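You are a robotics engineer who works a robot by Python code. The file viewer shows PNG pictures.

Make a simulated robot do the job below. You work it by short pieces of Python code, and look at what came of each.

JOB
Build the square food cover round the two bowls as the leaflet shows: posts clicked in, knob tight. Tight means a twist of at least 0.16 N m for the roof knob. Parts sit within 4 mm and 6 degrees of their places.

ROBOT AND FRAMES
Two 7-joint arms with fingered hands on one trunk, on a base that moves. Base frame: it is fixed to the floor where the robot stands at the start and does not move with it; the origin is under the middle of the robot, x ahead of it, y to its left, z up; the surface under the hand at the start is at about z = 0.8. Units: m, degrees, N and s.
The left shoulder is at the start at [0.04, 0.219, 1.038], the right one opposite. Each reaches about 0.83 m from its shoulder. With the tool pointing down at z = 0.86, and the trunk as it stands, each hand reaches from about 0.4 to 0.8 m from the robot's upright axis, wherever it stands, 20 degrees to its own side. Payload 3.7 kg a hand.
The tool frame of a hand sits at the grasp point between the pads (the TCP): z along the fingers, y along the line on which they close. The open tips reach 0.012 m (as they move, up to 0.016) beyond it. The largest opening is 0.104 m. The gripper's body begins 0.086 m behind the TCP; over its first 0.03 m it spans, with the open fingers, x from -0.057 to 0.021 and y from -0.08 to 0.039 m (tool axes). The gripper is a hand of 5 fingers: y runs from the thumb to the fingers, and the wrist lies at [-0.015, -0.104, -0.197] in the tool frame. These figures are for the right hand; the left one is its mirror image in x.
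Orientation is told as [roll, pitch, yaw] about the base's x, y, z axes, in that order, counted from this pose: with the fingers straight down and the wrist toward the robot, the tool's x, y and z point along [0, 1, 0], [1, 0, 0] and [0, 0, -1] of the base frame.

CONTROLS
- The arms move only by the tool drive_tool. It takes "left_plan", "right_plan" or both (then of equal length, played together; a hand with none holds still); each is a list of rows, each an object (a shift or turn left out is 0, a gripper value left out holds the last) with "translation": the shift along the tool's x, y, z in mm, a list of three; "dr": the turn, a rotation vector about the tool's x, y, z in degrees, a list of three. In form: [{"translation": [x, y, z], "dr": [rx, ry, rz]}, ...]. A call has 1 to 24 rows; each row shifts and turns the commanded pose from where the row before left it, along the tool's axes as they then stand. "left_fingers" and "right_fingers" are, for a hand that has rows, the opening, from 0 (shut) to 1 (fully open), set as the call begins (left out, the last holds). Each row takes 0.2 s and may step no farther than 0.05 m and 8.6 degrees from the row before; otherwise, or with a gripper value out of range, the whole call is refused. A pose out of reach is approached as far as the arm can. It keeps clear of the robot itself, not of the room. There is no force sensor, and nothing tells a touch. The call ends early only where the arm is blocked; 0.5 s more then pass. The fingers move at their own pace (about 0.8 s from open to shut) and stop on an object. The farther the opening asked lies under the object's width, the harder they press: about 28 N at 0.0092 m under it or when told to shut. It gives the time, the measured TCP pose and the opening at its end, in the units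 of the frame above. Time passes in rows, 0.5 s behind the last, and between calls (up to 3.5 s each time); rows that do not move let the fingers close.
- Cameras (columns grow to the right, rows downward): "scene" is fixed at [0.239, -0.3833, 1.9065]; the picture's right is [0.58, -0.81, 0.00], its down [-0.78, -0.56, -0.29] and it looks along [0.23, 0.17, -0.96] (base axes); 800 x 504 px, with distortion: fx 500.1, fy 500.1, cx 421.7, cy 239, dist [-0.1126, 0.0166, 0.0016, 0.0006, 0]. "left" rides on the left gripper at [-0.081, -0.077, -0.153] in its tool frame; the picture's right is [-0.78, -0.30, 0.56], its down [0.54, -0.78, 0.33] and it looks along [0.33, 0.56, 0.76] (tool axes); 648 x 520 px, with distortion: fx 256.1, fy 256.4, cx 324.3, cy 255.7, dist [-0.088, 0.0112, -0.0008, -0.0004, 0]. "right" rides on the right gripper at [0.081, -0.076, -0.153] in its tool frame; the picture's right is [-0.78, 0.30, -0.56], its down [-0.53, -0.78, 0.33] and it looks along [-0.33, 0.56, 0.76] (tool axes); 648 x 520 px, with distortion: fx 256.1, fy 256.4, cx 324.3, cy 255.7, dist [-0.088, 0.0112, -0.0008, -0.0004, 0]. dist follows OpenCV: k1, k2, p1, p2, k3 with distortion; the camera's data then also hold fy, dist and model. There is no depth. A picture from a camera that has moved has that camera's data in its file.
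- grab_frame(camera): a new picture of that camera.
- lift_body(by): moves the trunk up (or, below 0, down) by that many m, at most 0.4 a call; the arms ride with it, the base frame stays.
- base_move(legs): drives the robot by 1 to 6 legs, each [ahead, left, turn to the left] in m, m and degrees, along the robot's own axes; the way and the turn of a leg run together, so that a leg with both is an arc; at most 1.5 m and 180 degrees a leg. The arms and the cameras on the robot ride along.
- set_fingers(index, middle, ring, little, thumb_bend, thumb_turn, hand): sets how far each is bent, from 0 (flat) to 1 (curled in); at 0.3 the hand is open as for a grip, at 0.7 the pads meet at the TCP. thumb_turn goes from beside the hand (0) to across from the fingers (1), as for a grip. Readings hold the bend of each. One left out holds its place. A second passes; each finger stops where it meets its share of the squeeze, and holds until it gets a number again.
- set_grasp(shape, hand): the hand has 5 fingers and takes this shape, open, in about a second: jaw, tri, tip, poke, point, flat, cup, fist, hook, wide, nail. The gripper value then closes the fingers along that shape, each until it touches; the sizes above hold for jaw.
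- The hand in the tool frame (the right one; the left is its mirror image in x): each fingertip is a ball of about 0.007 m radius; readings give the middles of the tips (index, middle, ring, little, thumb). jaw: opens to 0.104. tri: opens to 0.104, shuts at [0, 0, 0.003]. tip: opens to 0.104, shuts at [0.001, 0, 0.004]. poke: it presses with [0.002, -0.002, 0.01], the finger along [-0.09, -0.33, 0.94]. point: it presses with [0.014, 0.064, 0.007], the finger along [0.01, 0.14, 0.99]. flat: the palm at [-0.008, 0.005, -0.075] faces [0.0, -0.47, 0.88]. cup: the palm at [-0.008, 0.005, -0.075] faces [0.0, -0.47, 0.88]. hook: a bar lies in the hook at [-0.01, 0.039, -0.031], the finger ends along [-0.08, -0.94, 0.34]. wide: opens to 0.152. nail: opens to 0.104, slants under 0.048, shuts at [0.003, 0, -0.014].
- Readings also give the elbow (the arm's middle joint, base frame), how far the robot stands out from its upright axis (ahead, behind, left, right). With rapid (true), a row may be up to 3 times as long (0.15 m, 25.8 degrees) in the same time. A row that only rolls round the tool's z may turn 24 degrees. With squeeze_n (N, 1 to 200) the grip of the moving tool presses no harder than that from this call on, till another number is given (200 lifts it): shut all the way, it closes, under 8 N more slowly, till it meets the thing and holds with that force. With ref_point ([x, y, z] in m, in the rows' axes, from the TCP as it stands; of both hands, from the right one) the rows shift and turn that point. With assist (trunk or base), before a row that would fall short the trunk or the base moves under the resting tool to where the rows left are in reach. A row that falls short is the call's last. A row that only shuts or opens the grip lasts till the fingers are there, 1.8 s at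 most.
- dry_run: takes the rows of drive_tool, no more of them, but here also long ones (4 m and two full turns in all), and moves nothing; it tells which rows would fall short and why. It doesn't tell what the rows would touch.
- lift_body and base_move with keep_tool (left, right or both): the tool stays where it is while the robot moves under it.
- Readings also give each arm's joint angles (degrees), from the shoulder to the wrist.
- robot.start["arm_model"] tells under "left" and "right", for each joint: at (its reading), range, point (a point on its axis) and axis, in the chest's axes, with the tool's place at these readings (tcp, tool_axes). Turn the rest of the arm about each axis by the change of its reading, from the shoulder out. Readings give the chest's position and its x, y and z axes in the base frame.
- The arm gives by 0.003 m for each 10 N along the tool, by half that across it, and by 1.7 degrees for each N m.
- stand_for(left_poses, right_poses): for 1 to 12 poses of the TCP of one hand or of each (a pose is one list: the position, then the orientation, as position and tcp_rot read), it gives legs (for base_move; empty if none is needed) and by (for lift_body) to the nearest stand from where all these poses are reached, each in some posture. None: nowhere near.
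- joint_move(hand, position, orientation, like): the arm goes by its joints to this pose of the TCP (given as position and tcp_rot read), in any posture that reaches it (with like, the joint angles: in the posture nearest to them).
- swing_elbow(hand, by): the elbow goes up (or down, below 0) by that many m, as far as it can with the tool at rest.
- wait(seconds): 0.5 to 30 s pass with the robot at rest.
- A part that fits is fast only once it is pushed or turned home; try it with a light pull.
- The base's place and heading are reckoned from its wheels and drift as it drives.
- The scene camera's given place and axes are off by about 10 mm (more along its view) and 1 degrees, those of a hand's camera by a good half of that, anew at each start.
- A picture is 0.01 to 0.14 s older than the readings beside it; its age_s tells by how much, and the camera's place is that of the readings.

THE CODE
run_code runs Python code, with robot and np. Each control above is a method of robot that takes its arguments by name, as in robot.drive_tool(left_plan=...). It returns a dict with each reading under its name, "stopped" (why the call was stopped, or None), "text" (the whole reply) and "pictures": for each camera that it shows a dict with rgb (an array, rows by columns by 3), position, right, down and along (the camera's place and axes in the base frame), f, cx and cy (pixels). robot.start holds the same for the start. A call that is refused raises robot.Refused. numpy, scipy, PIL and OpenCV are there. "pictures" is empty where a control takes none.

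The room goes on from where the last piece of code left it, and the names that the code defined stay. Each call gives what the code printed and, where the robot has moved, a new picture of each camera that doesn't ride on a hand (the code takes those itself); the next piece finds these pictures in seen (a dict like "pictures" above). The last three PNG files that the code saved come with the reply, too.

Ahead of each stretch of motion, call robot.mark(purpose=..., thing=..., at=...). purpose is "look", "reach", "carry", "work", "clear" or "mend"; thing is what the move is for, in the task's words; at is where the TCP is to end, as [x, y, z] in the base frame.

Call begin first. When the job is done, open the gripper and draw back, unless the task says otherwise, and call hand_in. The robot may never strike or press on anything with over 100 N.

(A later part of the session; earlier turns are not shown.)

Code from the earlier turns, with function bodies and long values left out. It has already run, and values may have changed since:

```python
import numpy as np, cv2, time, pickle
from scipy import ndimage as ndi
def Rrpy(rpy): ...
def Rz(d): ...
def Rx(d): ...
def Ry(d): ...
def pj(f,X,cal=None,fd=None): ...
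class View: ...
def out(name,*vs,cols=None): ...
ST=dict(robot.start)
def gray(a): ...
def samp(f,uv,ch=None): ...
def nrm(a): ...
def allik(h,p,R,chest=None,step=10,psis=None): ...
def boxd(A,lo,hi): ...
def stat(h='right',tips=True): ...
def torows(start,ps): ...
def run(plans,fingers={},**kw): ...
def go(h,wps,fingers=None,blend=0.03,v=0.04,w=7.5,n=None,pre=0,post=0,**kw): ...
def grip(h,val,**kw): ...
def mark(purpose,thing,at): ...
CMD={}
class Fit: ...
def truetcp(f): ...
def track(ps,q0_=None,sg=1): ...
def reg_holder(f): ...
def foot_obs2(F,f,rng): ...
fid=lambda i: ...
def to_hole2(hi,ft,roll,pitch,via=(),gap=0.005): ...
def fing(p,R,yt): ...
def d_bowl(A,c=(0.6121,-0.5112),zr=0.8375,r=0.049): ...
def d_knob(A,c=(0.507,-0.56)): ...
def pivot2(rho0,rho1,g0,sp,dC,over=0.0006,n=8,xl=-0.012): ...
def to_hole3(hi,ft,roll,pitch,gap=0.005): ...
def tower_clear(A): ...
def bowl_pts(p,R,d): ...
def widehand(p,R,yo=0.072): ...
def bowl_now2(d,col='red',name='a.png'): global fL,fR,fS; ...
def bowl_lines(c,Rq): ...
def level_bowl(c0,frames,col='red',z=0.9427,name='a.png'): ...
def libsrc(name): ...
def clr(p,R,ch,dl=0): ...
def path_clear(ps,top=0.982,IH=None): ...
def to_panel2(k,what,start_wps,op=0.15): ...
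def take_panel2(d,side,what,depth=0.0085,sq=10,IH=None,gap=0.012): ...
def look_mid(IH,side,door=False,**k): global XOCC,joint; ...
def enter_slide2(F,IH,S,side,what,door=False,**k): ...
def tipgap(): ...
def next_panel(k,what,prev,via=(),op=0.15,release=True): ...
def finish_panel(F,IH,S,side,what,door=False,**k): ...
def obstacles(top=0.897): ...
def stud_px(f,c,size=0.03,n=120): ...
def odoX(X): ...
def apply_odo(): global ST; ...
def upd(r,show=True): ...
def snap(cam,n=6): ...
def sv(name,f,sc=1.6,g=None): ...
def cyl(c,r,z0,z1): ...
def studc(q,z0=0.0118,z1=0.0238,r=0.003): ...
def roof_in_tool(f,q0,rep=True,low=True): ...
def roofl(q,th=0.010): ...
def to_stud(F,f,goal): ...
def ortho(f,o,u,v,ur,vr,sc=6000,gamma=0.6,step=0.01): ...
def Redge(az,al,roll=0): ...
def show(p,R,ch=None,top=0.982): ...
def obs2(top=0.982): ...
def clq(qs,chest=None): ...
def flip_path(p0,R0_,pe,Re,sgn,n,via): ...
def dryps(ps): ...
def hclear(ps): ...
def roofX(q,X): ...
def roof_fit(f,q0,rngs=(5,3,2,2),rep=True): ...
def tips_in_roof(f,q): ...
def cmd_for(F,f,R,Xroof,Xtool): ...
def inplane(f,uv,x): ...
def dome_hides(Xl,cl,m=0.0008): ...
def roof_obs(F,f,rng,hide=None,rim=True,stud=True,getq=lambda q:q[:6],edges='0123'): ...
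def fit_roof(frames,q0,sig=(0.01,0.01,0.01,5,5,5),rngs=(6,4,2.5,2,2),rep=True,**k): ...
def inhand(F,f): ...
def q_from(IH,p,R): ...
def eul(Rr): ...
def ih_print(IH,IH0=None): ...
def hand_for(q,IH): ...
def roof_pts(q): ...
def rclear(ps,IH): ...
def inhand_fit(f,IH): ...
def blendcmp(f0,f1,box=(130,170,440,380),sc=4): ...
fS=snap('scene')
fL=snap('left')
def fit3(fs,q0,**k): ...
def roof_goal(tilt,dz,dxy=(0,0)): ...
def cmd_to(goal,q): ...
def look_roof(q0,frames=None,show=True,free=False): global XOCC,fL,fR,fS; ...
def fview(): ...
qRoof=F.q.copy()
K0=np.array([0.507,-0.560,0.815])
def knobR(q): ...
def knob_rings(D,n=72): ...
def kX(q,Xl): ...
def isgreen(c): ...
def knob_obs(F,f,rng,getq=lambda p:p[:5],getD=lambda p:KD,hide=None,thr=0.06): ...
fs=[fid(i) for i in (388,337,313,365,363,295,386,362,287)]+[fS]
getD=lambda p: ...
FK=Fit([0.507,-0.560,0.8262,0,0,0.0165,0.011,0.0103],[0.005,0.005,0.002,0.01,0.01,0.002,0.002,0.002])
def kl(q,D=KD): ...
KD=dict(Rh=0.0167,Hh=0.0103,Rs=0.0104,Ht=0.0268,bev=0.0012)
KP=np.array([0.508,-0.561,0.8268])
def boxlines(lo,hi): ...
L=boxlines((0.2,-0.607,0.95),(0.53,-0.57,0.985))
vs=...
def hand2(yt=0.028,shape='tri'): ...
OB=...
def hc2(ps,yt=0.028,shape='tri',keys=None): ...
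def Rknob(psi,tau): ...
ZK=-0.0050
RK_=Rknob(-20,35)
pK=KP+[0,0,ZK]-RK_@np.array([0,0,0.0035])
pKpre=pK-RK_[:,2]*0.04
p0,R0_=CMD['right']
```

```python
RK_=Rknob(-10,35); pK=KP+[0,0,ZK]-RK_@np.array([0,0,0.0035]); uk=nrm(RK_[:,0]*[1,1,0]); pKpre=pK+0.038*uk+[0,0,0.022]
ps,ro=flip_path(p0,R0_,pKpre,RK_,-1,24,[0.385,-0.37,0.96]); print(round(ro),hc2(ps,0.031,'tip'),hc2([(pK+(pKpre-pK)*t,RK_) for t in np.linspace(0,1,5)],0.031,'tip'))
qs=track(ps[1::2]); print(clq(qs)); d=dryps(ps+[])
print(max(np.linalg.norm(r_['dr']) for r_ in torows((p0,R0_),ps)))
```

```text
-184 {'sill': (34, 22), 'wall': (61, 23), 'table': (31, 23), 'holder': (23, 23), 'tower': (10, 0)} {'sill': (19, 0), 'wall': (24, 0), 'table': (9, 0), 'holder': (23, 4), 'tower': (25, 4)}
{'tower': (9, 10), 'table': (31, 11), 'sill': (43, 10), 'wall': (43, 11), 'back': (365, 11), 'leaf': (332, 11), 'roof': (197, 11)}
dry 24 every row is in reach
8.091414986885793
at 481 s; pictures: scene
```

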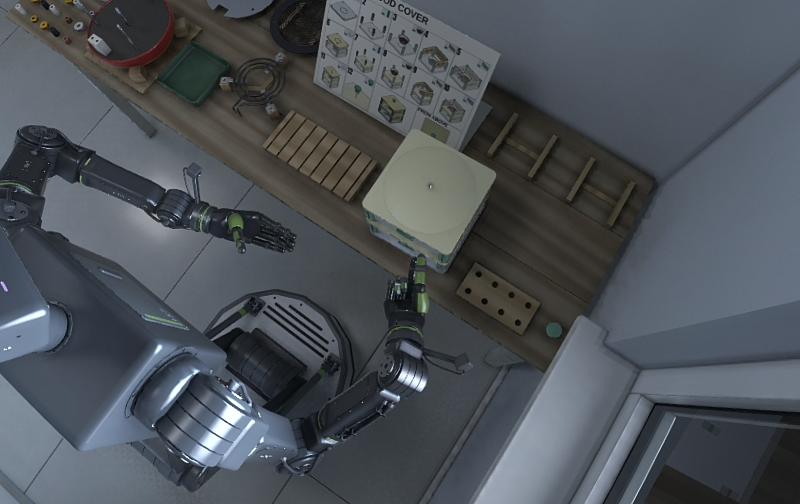

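```python
pKpre=pK+0.028*uk+[0,0,0.020]
ps,ro=flip_path(p0,R0_,pKpre,RK_,-1,24,[0.385,-0.39,0.96])
tw=[hc2([x],0.031,'tip')['tower'] for x in ps]; sl=[hc2([x],0.031,'tip')['sill'] for x in ps]; print(tw,sl)
assert min(tw[3:])>=18 and min(sl)>=20
mark('reach','knob',pK)
r=upd(robot.set_grasp(shape='tip',hand='right'))
r=run({'right':ps},{'right':0.46}); stat('right')
fS=snap('scene'); fR=snap('right'); fL=snap('left')
def fit_knob(fs,q0,sig=(0.004,0.004,0.003,0.01,0.01),rngs=(5,3,2,2),**k):
    F=Fit(q0,sig)
    for rg in rngs:
        F.o=[]
        for f in fs: knob_obs(F,f,rg,**k)
        F.solve()
    print('knob',F.q[:3].round(4),F.q[3:].round(2),'sd',(F.sd[:3]*1000).round(2),F.sd[3:].round(2)); F.report(); return F
FK=fit_knob([fR],np.r_[KP,0,0],sig=(0.004,0.004,0.0015,0.01,0.01))
sv('c.png',fR,2); out('a.png',FK.draw(View(fR,KP,0.1,N=900,gamma=0.7).lines(kl(FK.q))),View(fS,KP+[0,0.05,0.1],0.4,N=900,gamma=0.7,up=(1,0,0)))
```

```text
[10, 12, 13, 21, 32, 38, 41, 45, 50, 56, 64, 72, 82, 93, 104, 103, 85, 66, 49, 35, 27, 27, 29, 34] [129, 131, 136, 142, 144, 139, 135, 128, 117, 108, 97, 84, 73, 63, 55, 48, 43, 38, 35, 31, 28, 25, 25, 26]
right t=487.6 [ 0.5138 -0.5317  0.8437] [-34.9, -0.1, -10.0] err mm [ 0.6 -0.3 -1. ] deg [ 0.08 -0.12  0.  ] gap 0.0475 elb [0.1378, -0.4292, 1.0459] q [22, 53, -25, 80, 12, -60, 18] chest [0.004599999999999993, 0.0366, 1.221]
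   bend [0.51, 0.93, 0.95, 0.96, 0.51, 1.0] tips [[0.3, 31.0, 4.9], [-9.0, -3.8, -47.1], [-25.2, -7.4, -56.1], [-35.9, -7.6, -61.3], [0.5, -32.2, 2.5]]
knob [ 0.5069 -0.5628  0.8261] [ 0. -0.] sd [0.13 0.52 0.29] [0.01 0.01]
   rh n64 0.30±0.78 | rs n47 -0.17±0.62
at 488 s; pictures: scene, c.png, a.png
```

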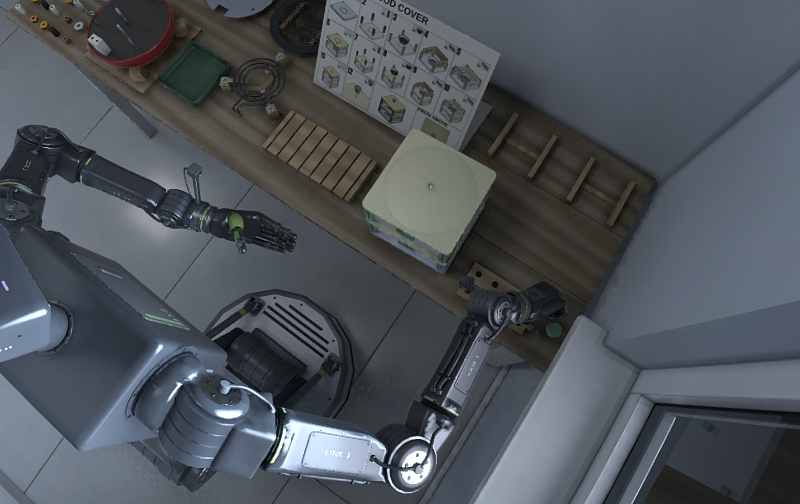

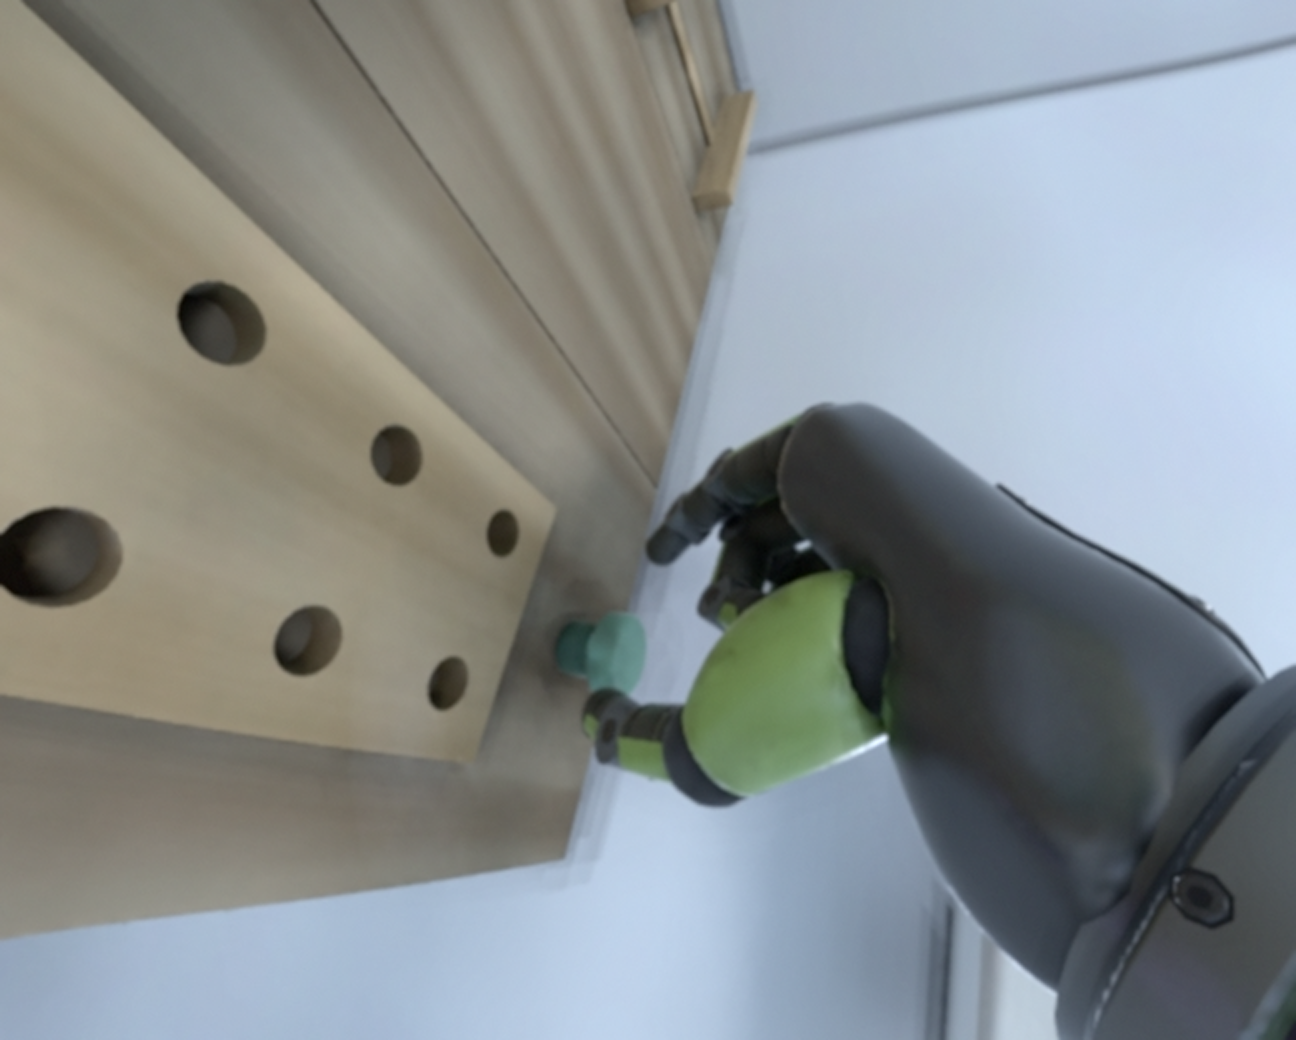

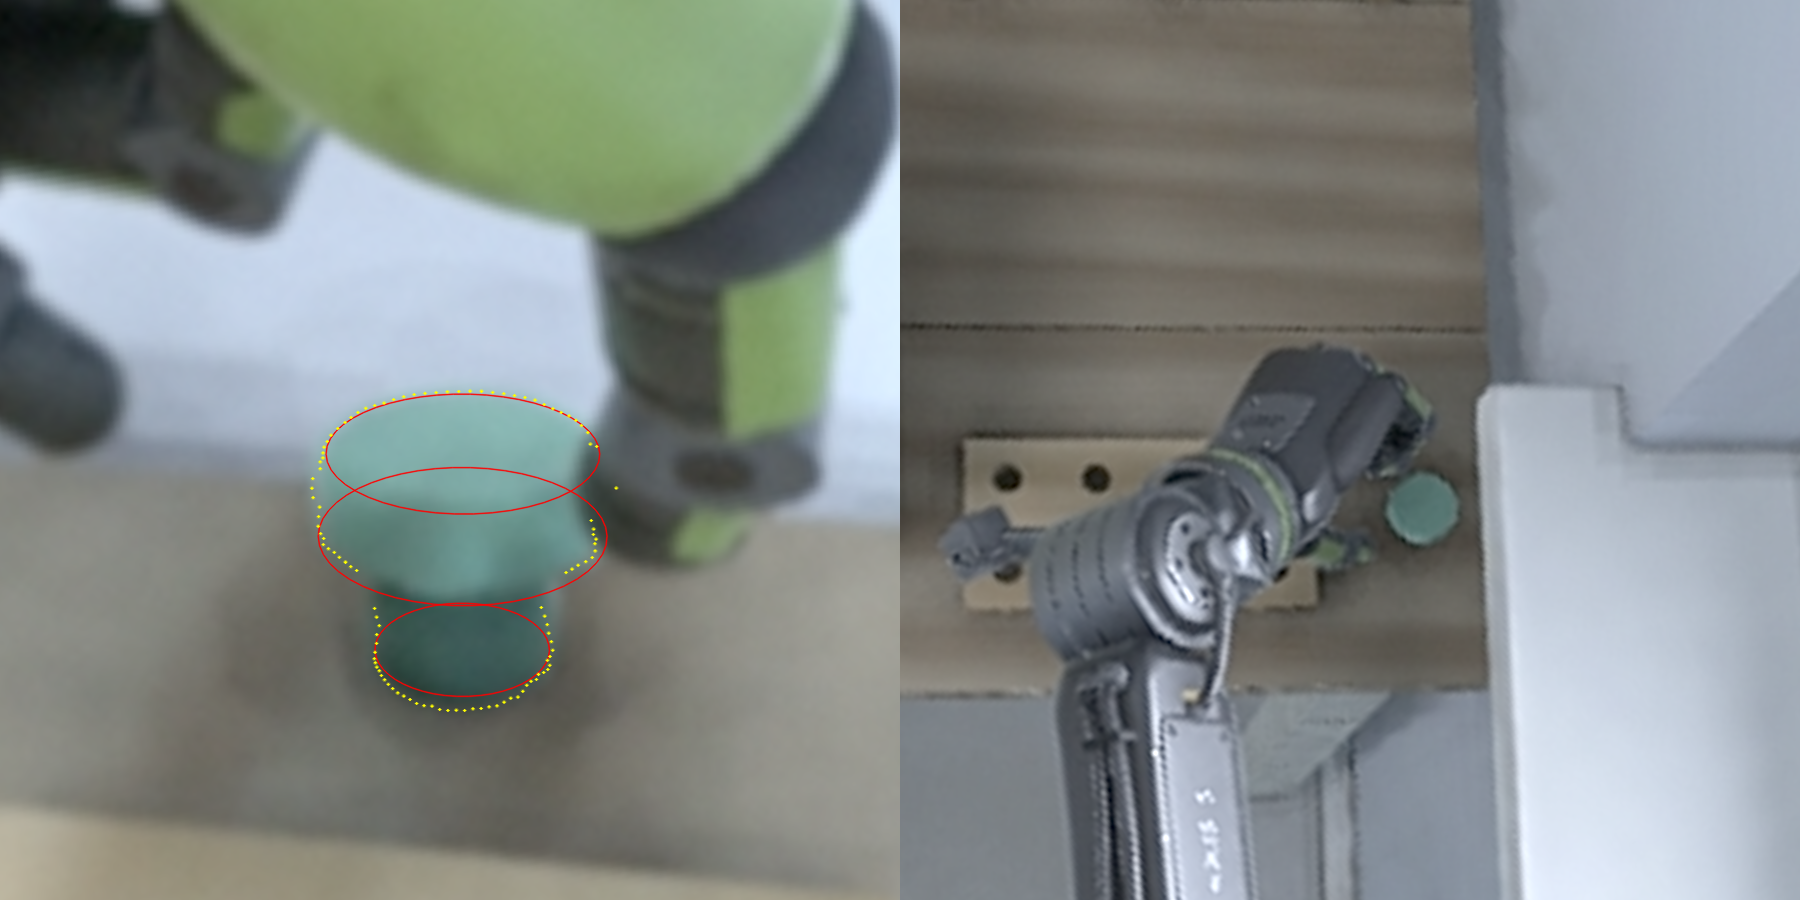

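```python
try:
    FDP,FDR=0.002,0.25
    reg_holder(fR); print('fd',(fR['fd'][:3]*1000).round(1),np.degrees(fR['fd'][3:]).round(2))
except Exception as e: print('reg fail',e)
FK=fit_knob([fR,fS],np.r_[KP,0,0],sig=(0.004,0.004,0.0006,0.01,0.01))
tp,tR=truetcp(fR); print('true tcp',tp.round(4),'cmd',CMD['right'][0].round(4))
goal=FK.q[:3]+[0,0,ZK]-RK_@np.array([0.0005,0,0.0035]); pg=CMD['right'][0]+goal-tp; print(pg.round(4),pK.round(4))
```

```text
fd [ 0.8  1.7 -1.1] [-0.01 -0.02 -0.14] holes 2 [] 0 cerr [ 1.4  1.4 -2. ]
fd [ 0.8  1.7 -1.1] [-0.01 -0.02 -0.14]
knob [ 0.5075 -0.5607  0.8253] [ 0. -0.] sd [0.08 0.21 0.14] [0.01 0.01]
   rh n64 0.33±0.79 | rs n46 -0.18±0.61 | sh n52 -0.02±0.51
true tcp [ 0.5146 -0.53    0.8426] cmd [ 0.5132 -0.5314  0.8447]
[ 0.5065 -0.5606  0.8255] [ 0.5083 -0.559   0.8247]
at 488 s; pictures: none, as the robot has not moved
```

```python
pg=pg+[0,0,0.0005]
r=go('right',[(pg+0.014*uk+[0,0,0.003],RK_),(pg,RK_)],blend=0.008,v=0.011); stat('right')
fS=snap('scene'); fR=snap('right')
try: reg_holder(fR)
except Exception as e: print('reg fail',e)
FK=fit_knob([fR,fS],FK.q,sig=(0.004,0.004,0.0006,0.01,0.01))
tp,tR=truetcp(fR); T=tp+np.array(ST['right_fingertips'])[[0,4]]@tR.T; print('tips-knob top',((T-FK.q[:3])@Rz(-10)*1000).round(1).tolist())
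out('a.png',FK.draw(View(fR,KP,0.09,N=900,gamma=0.7).lines(kl(FK.q)).ball(T,0.0065)),View(fS,KP+[0,0.03,0.05],0.25,N=900,gamma=0.7,up=(1,0,0)).ball(T,0.0065))
```

```text
right t=489.1 [ 0.5072 -0.5607  0.8252] [-34.9, -0.1, -10.1] err mm [ 0.7 -0.1 -0.8] deg [ 0.08 -0.12 -0.1 ] gap 0.0475 elb [0.1292, -0.4331, 1.047] q [21, 54, -25, 74, 13, -54, 17] chest [0.004500000000000004, 0.0364, 1.221]
   bend [0.51, 0.93, 0.95, 0.96, 0.51, 1.0] tips [[0.3, 31.0, 4.9], [-9.0, -3.8, -47.1], [-25.2, -7.4, -56.1], [-35.9, -7.6, -61.3], [0.5, -32.2, 2.5]]
fd [ 0.8  1.7 -1.7] [-0.01 -0.02 -0.14] holes 2 [] 0 cerr [ 1.5  1.5 -2.4]
knob [ 0.5075 -0.5609  0.8254] [0. 0.] sd [0.09 0.25 0.14] [0.01 0.01]
   rh n69 0.24±0.60 | rs n50 -0.31±0.63 | sh n21 0.17±0.61
tips-knob top [[31.1, -0.7, -6.0], [-32.1, 1.1, -4.2]]
at 489 s; pictures: scene, a.png
```

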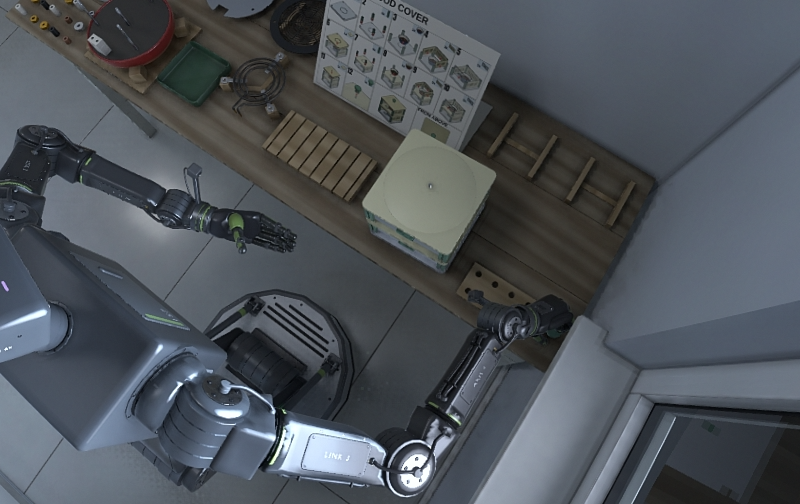

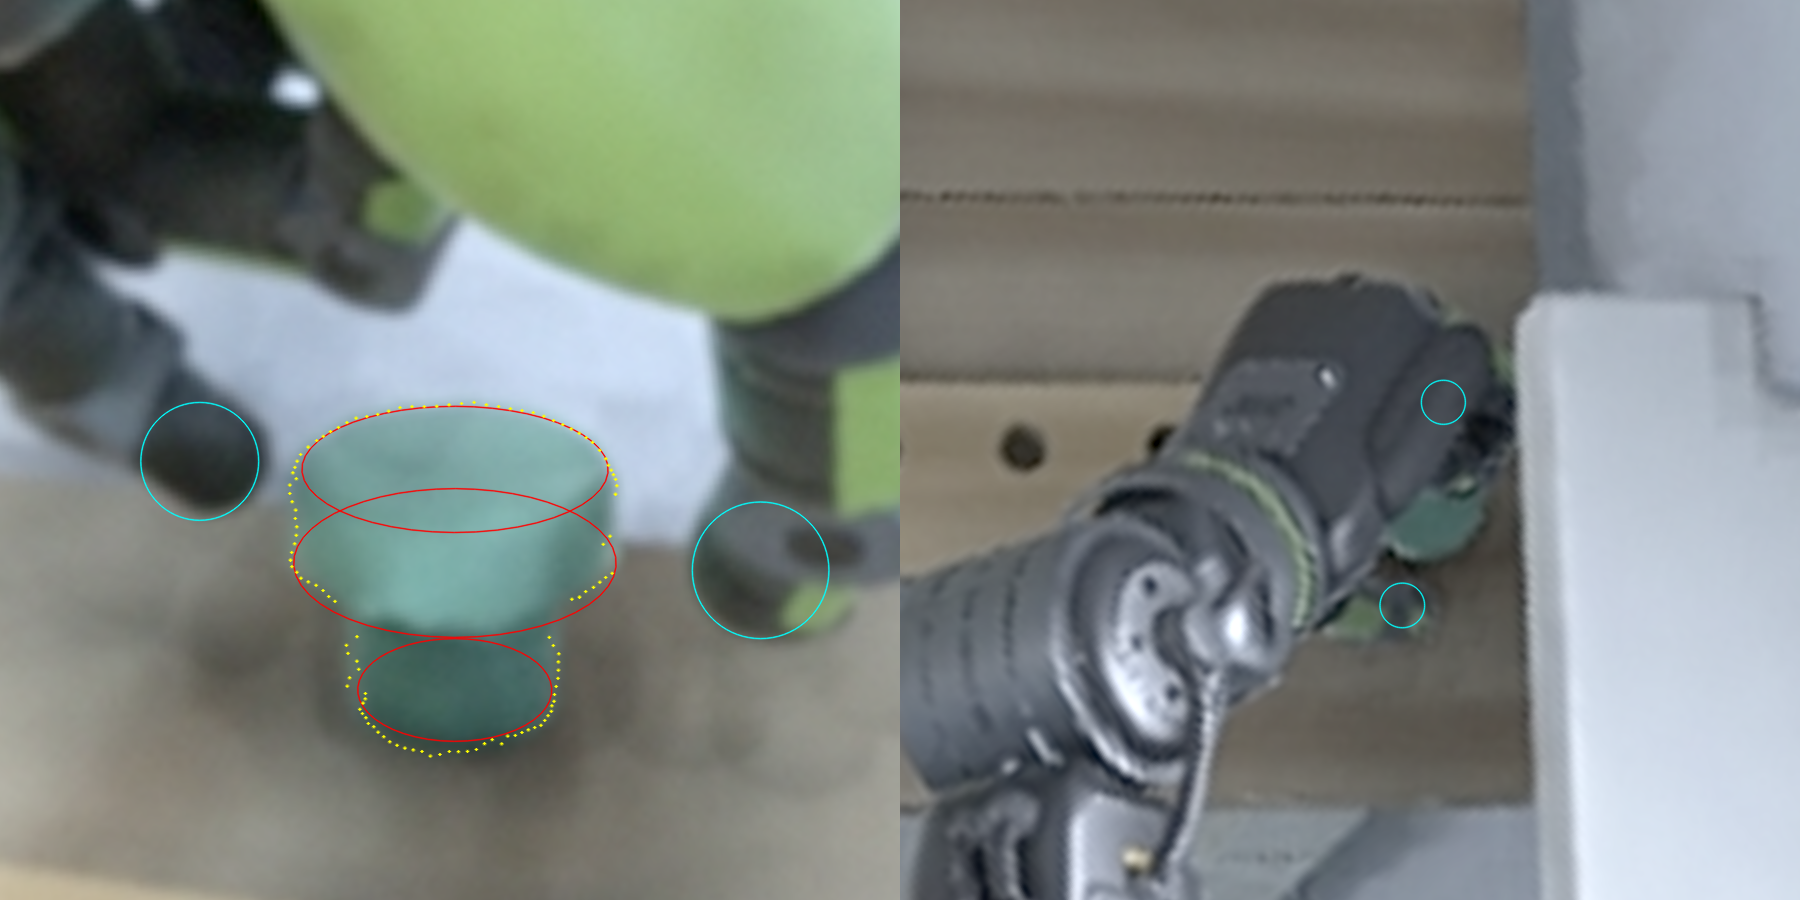

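```python
fK0=fR; qK0=FK.q.copy()
r=grip('right',0,squeeze_n=12); stat('right')
fR=snap('right'); fR['fd']=fK0['fd']+np.r_[fK0['tp']-fR['tp'],0,0,0]
def hide_dark(f,u,co): return gray(co)<np.percentile(gray(f['img']),12)
FK=fit_knob([fR],qK0,sig=(0.002,0.002,0.001,3,3))
tp,tR=truetcp(fR); T=tp+np.array(ST['right_fingertips'])[[0,4]]@tR.T; print('tips-knob top',((T-FK.q[:3])@Rz(-10)*1000).round(1).tolist())
out('a.png',FK.draw(View(fR,KP,0.09,N=900,gamma=0.7).lines(kl(qK0),(0,0,255)).lines(kl(FK.q)).ball(T,0.0065)),View(fR,KP,0.09,N=900,gamma=0.7))
```

```text
right t=490.4 [ 0.5075 -0.5609  0.8253] [-34.9, -0.1, -10.1] err mm [ 1.  -0.3 -0.7] deg [ 0.08 -0.12 -0.1 ] gap 0.0312 elb [0.1292, -0.4331, 1.047] q [21, 54, -25, 74, 13, -54, 17] chest [0.004599999999999993, 0.0364, 1.221]
   bend [0.61, 0.94, 0.97, 0.98, 0.57, 1.0] tips [[0.0, 19.6, 3.7], [-9.3, -3.5, -49.1], [-24.1, -6.5, -57.3], [-36.7, -8.2, -64.1], [0.2, -22.8, 1.4]]
knob [ 0.5047 -0.5585  0.8264] [2.78 1.06] sd [0.12 0.37 0.25] [0.52 0.31]
   rh n59 0.20±0.68 | rs n53 -0.05±0.77
tips-knob top [[22.9, -2.2, -5.8], [-19.5, -0.5, -4.1]]
at 490 s; pictures: scene, a.png
```

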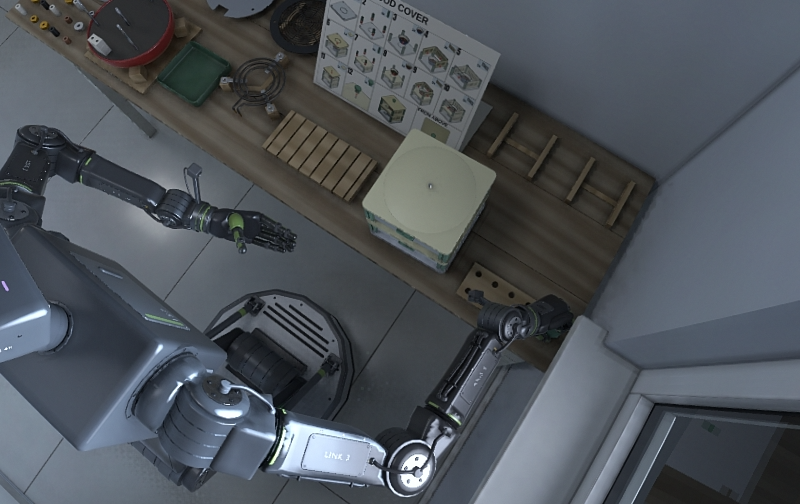

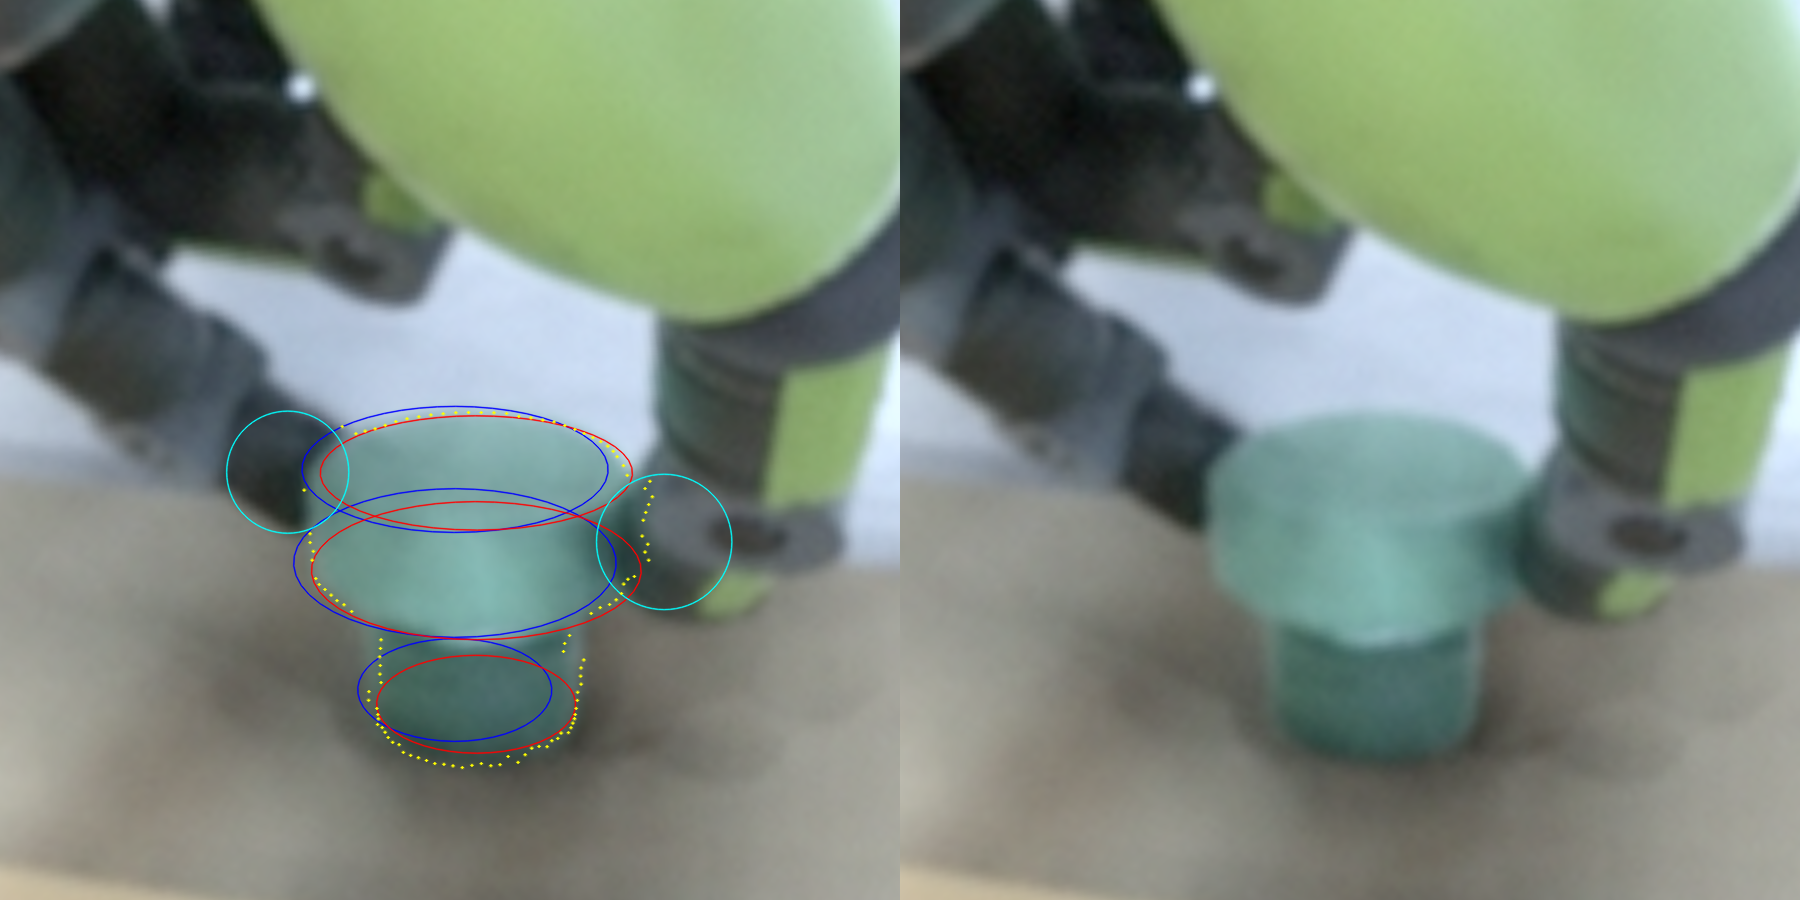

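```python
import inspect
fS=snap('scene'); fL=snap('left'); fR=snap('right')
sv('a.png',fS,2); sv('b.png',fR,2); sv('c.png',fL,2)
stat('right'); stat('left',False); print(CMD['right'][0], qRoof)
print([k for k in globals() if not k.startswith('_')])
```

```text
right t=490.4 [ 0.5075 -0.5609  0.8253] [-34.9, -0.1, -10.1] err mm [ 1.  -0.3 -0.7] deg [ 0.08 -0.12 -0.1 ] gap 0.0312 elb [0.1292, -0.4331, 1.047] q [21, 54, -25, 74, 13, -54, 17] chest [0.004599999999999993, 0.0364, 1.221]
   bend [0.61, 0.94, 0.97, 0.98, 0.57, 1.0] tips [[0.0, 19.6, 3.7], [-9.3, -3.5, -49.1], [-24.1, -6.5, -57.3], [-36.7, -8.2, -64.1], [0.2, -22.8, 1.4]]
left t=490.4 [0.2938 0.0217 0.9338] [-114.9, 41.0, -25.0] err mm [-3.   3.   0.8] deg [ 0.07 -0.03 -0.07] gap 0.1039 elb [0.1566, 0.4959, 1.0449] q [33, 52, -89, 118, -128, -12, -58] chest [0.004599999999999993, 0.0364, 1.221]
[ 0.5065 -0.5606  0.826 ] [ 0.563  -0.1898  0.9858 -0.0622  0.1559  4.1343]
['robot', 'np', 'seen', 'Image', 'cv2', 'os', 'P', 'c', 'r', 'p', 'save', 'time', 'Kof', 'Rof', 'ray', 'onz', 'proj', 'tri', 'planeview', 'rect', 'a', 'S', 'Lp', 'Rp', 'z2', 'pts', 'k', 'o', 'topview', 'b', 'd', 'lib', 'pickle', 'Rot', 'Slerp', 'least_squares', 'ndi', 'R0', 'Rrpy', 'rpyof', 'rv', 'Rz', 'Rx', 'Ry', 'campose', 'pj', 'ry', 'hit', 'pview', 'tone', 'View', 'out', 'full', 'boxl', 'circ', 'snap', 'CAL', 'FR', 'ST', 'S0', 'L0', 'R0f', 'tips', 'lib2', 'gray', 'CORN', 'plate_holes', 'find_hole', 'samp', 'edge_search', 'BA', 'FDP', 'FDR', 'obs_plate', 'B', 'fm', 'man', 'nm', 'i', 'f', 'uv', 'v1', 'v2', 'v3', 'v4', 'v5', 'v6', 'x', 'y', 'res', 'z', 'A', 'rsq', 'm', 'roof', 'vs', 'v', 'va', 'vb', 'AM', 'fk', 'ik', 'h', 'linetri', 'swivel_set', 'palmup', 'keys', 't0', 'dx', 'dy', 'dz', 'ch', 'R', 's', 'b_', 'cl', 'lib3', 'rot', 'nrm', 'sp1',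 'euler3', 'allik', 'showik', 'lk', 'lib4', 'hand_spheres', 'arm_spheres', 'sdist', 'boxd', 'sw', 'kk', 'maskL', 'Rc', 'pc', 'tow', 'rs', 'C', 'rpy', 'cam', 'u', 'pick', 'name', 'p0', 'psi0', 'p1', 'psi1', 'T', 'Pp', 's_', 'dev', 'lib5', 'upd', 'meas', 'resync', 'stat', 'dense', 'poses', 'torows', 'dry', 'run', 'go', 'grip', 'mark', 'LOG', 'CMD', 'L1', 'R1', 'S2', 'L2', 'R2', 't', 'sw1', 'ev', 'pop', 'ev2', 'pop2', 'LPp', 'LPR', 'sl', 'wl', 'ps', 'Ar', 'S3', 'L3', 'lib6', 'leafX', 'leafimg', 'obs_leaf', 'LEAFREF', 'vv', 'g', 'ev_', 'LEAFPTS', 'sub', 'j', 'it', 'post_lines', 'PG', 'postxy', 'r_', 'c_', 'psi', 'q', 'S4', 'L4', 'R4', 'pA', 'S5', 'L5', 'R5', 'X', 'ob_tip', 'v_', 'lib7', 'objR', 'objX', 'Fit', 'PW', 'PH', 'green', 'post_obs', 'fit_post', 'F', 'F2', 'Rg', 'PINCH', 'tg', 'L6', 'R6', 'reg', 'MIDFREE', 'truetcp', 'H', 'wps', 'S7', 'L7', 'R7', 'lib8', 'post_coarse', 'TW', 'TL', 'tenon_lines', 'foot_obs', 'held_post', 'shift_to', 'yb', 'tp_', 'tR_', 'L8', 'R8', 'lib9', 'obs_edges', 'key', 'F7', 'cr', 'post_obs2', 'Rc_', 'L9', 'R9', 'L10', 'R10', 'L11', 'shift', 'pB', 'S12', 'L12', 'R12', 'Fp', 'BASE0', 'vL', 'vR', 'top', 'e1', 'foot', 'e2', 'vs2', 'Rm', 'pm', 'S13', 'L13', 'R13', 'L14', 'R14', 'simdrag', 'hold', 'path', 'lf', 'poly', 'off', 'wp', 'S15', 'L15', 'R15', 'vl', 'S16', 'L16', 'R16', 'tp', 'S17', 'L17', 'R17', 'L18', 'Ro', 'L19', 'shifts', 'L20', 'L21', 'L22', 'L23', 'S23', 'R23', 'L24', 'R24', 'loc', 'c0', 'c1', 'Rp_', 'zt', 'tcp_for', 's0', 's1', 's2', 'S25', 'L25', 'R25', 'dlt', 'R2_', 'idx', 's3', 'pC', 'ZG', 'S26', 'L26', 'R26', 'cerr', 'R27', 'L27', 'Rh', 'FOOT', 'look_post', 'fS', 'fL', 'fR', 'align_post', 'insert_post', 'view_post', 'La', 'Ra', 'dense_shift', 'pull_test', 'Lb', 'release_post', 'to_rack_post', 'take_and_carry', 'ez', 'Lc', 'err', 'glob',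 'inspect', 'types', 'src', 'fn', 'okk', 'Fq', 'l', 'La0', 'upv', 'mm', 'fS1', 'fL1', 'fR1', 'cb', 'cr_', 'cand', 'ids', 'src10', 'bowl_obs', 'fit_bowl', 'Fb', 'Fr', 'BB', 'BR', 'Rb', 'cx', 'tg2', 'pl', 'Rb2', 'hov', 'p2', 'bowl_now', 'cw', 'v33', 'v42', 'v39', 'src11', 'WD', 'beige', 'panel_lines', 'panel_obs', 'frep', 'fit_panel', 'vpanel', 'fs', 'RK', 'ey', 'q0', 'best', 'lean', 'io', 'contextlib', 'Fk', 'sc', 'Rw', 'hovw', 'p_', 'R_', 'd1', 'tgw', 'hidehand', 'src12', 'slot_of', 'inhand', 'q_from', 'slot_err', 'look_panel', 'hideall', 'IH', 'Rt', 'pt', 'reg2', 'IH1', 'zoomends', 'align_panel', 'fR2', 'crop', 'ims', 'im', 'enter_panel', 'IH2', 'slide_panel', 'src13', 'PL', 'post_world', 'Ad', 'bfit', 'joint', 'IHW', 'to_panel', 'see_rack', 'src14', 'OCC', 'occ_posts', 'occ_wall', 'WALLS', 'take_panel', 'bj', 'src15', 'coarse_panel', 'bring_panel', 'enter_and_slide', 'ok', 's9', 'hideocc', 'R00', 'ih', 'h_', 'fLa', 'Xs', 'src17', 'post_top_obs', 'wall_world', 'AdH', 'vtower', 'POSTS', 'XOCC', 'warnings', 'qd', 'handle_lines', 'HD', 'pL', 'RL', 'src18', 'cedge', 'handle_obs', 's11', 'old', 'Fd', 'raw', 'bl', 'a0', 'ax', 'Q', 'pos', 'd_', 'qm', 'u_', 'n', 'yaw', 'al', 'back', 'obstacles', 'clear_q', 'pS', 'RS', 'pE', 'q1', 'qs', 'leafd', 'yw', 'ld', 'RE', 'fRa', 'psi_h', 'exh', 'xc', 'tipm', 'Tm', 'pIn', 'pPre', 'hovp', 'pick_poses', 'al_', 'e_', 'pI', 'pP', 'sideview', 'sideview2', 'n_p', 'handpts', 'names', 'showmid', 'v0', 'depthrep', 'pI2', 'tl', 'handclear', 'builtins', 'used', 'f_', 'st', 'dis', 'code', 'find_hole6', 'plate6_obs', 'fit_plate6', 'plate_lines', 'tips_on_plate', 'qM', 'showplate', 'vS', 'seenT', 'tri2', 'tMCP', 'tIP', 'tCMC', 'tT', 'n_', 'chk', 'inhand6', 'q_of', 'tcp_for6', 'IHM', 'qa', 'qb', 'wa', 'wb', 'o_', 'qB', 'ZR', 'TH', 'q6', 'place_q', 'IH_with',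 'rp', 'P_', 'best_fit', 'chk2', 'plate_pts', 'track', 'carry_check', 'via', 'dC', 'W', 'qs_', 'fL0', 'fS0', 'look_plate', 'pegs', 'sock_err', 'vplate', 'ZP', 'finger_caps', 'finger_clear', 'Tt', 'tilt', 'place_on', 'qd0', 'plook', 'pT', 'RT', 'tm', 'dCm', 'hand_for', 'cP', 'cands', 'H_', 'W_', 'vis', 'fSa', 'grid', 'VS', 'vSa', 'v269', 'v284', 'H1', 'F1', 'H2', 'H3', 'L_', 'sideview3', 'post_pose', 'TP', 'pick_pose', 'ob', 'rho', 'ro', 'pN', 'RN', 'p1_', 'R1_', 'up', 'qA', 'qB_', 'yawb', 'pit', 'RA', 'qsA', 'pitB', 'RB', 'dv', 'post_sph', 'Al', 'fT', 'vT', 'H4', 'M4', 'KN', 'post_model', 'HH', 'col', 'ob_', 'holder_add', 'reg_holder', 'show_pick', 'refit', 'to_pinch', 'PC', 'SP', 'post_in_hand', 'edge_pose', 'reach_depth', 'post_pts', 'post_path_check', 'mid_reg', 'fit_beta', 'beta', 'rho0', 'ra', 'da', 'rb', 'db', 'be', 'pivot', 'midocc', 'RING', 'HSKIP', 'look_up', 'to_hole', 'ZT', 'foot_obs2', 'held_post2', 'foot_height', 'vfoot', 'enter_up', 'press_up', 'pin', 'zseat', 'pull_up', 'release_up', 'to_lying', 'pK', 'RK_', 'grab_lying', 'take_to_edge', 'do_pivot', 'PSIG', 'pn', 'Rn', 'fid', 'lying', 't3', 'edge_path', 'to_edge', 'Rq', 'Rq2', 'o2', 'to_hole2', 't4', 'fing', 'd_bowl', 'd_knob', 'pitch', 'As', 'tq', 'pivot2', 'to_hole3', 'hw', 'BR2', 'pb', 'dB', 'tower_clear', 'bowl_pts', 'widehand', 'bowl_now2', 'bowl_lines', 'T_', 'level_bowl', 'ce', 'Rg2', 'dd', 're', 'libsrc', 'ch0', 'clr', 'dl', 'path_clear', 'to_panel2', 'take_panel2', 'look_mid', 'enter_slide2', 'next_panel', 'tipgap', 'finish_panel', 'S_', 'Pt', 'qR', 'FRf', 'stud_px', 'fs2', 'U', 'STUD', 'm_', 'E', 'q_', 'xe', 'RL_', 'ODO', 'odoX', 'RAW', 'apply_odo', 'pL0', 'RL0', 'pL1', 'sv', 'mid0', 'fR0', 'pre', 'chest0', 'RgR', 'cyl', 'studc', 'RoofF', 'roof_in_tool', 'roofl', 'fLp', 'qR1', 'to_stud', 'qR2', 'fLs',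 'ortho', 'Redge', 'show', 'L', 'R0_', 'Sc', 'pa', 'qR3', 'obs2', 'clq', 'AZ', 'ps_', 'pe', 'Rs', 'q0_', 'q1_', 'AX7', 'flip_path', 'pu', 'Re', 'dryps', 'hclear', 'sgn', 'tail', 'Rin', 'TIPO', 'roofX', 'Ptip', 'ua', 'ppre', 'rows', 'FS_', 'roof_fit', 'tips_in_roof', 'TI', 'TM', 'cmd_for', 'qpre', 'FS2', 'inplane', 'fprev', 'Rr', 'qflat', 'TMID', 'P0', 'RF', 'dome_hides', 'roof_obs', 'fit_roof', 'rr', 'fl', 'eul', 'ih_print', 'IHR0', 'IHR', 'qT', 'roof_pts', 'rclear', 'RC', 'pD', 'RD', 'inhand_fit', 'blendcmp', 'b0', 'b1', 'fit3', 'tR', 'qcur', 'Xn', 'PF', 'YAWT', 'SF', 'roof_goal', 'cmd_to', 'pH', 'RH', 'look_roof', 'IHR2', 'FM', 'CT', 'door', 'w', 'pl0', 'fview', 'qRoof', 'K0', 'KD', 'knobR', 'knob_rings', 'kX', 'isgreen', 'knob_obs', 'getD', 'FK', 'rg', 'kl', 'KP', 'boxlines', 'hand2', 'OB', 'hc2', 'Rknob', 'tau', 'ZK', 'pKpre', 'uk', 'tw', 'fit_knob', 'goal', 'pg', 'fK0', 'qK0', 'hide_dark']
at 490 s; pictures: a.png, b.png, c.png
```

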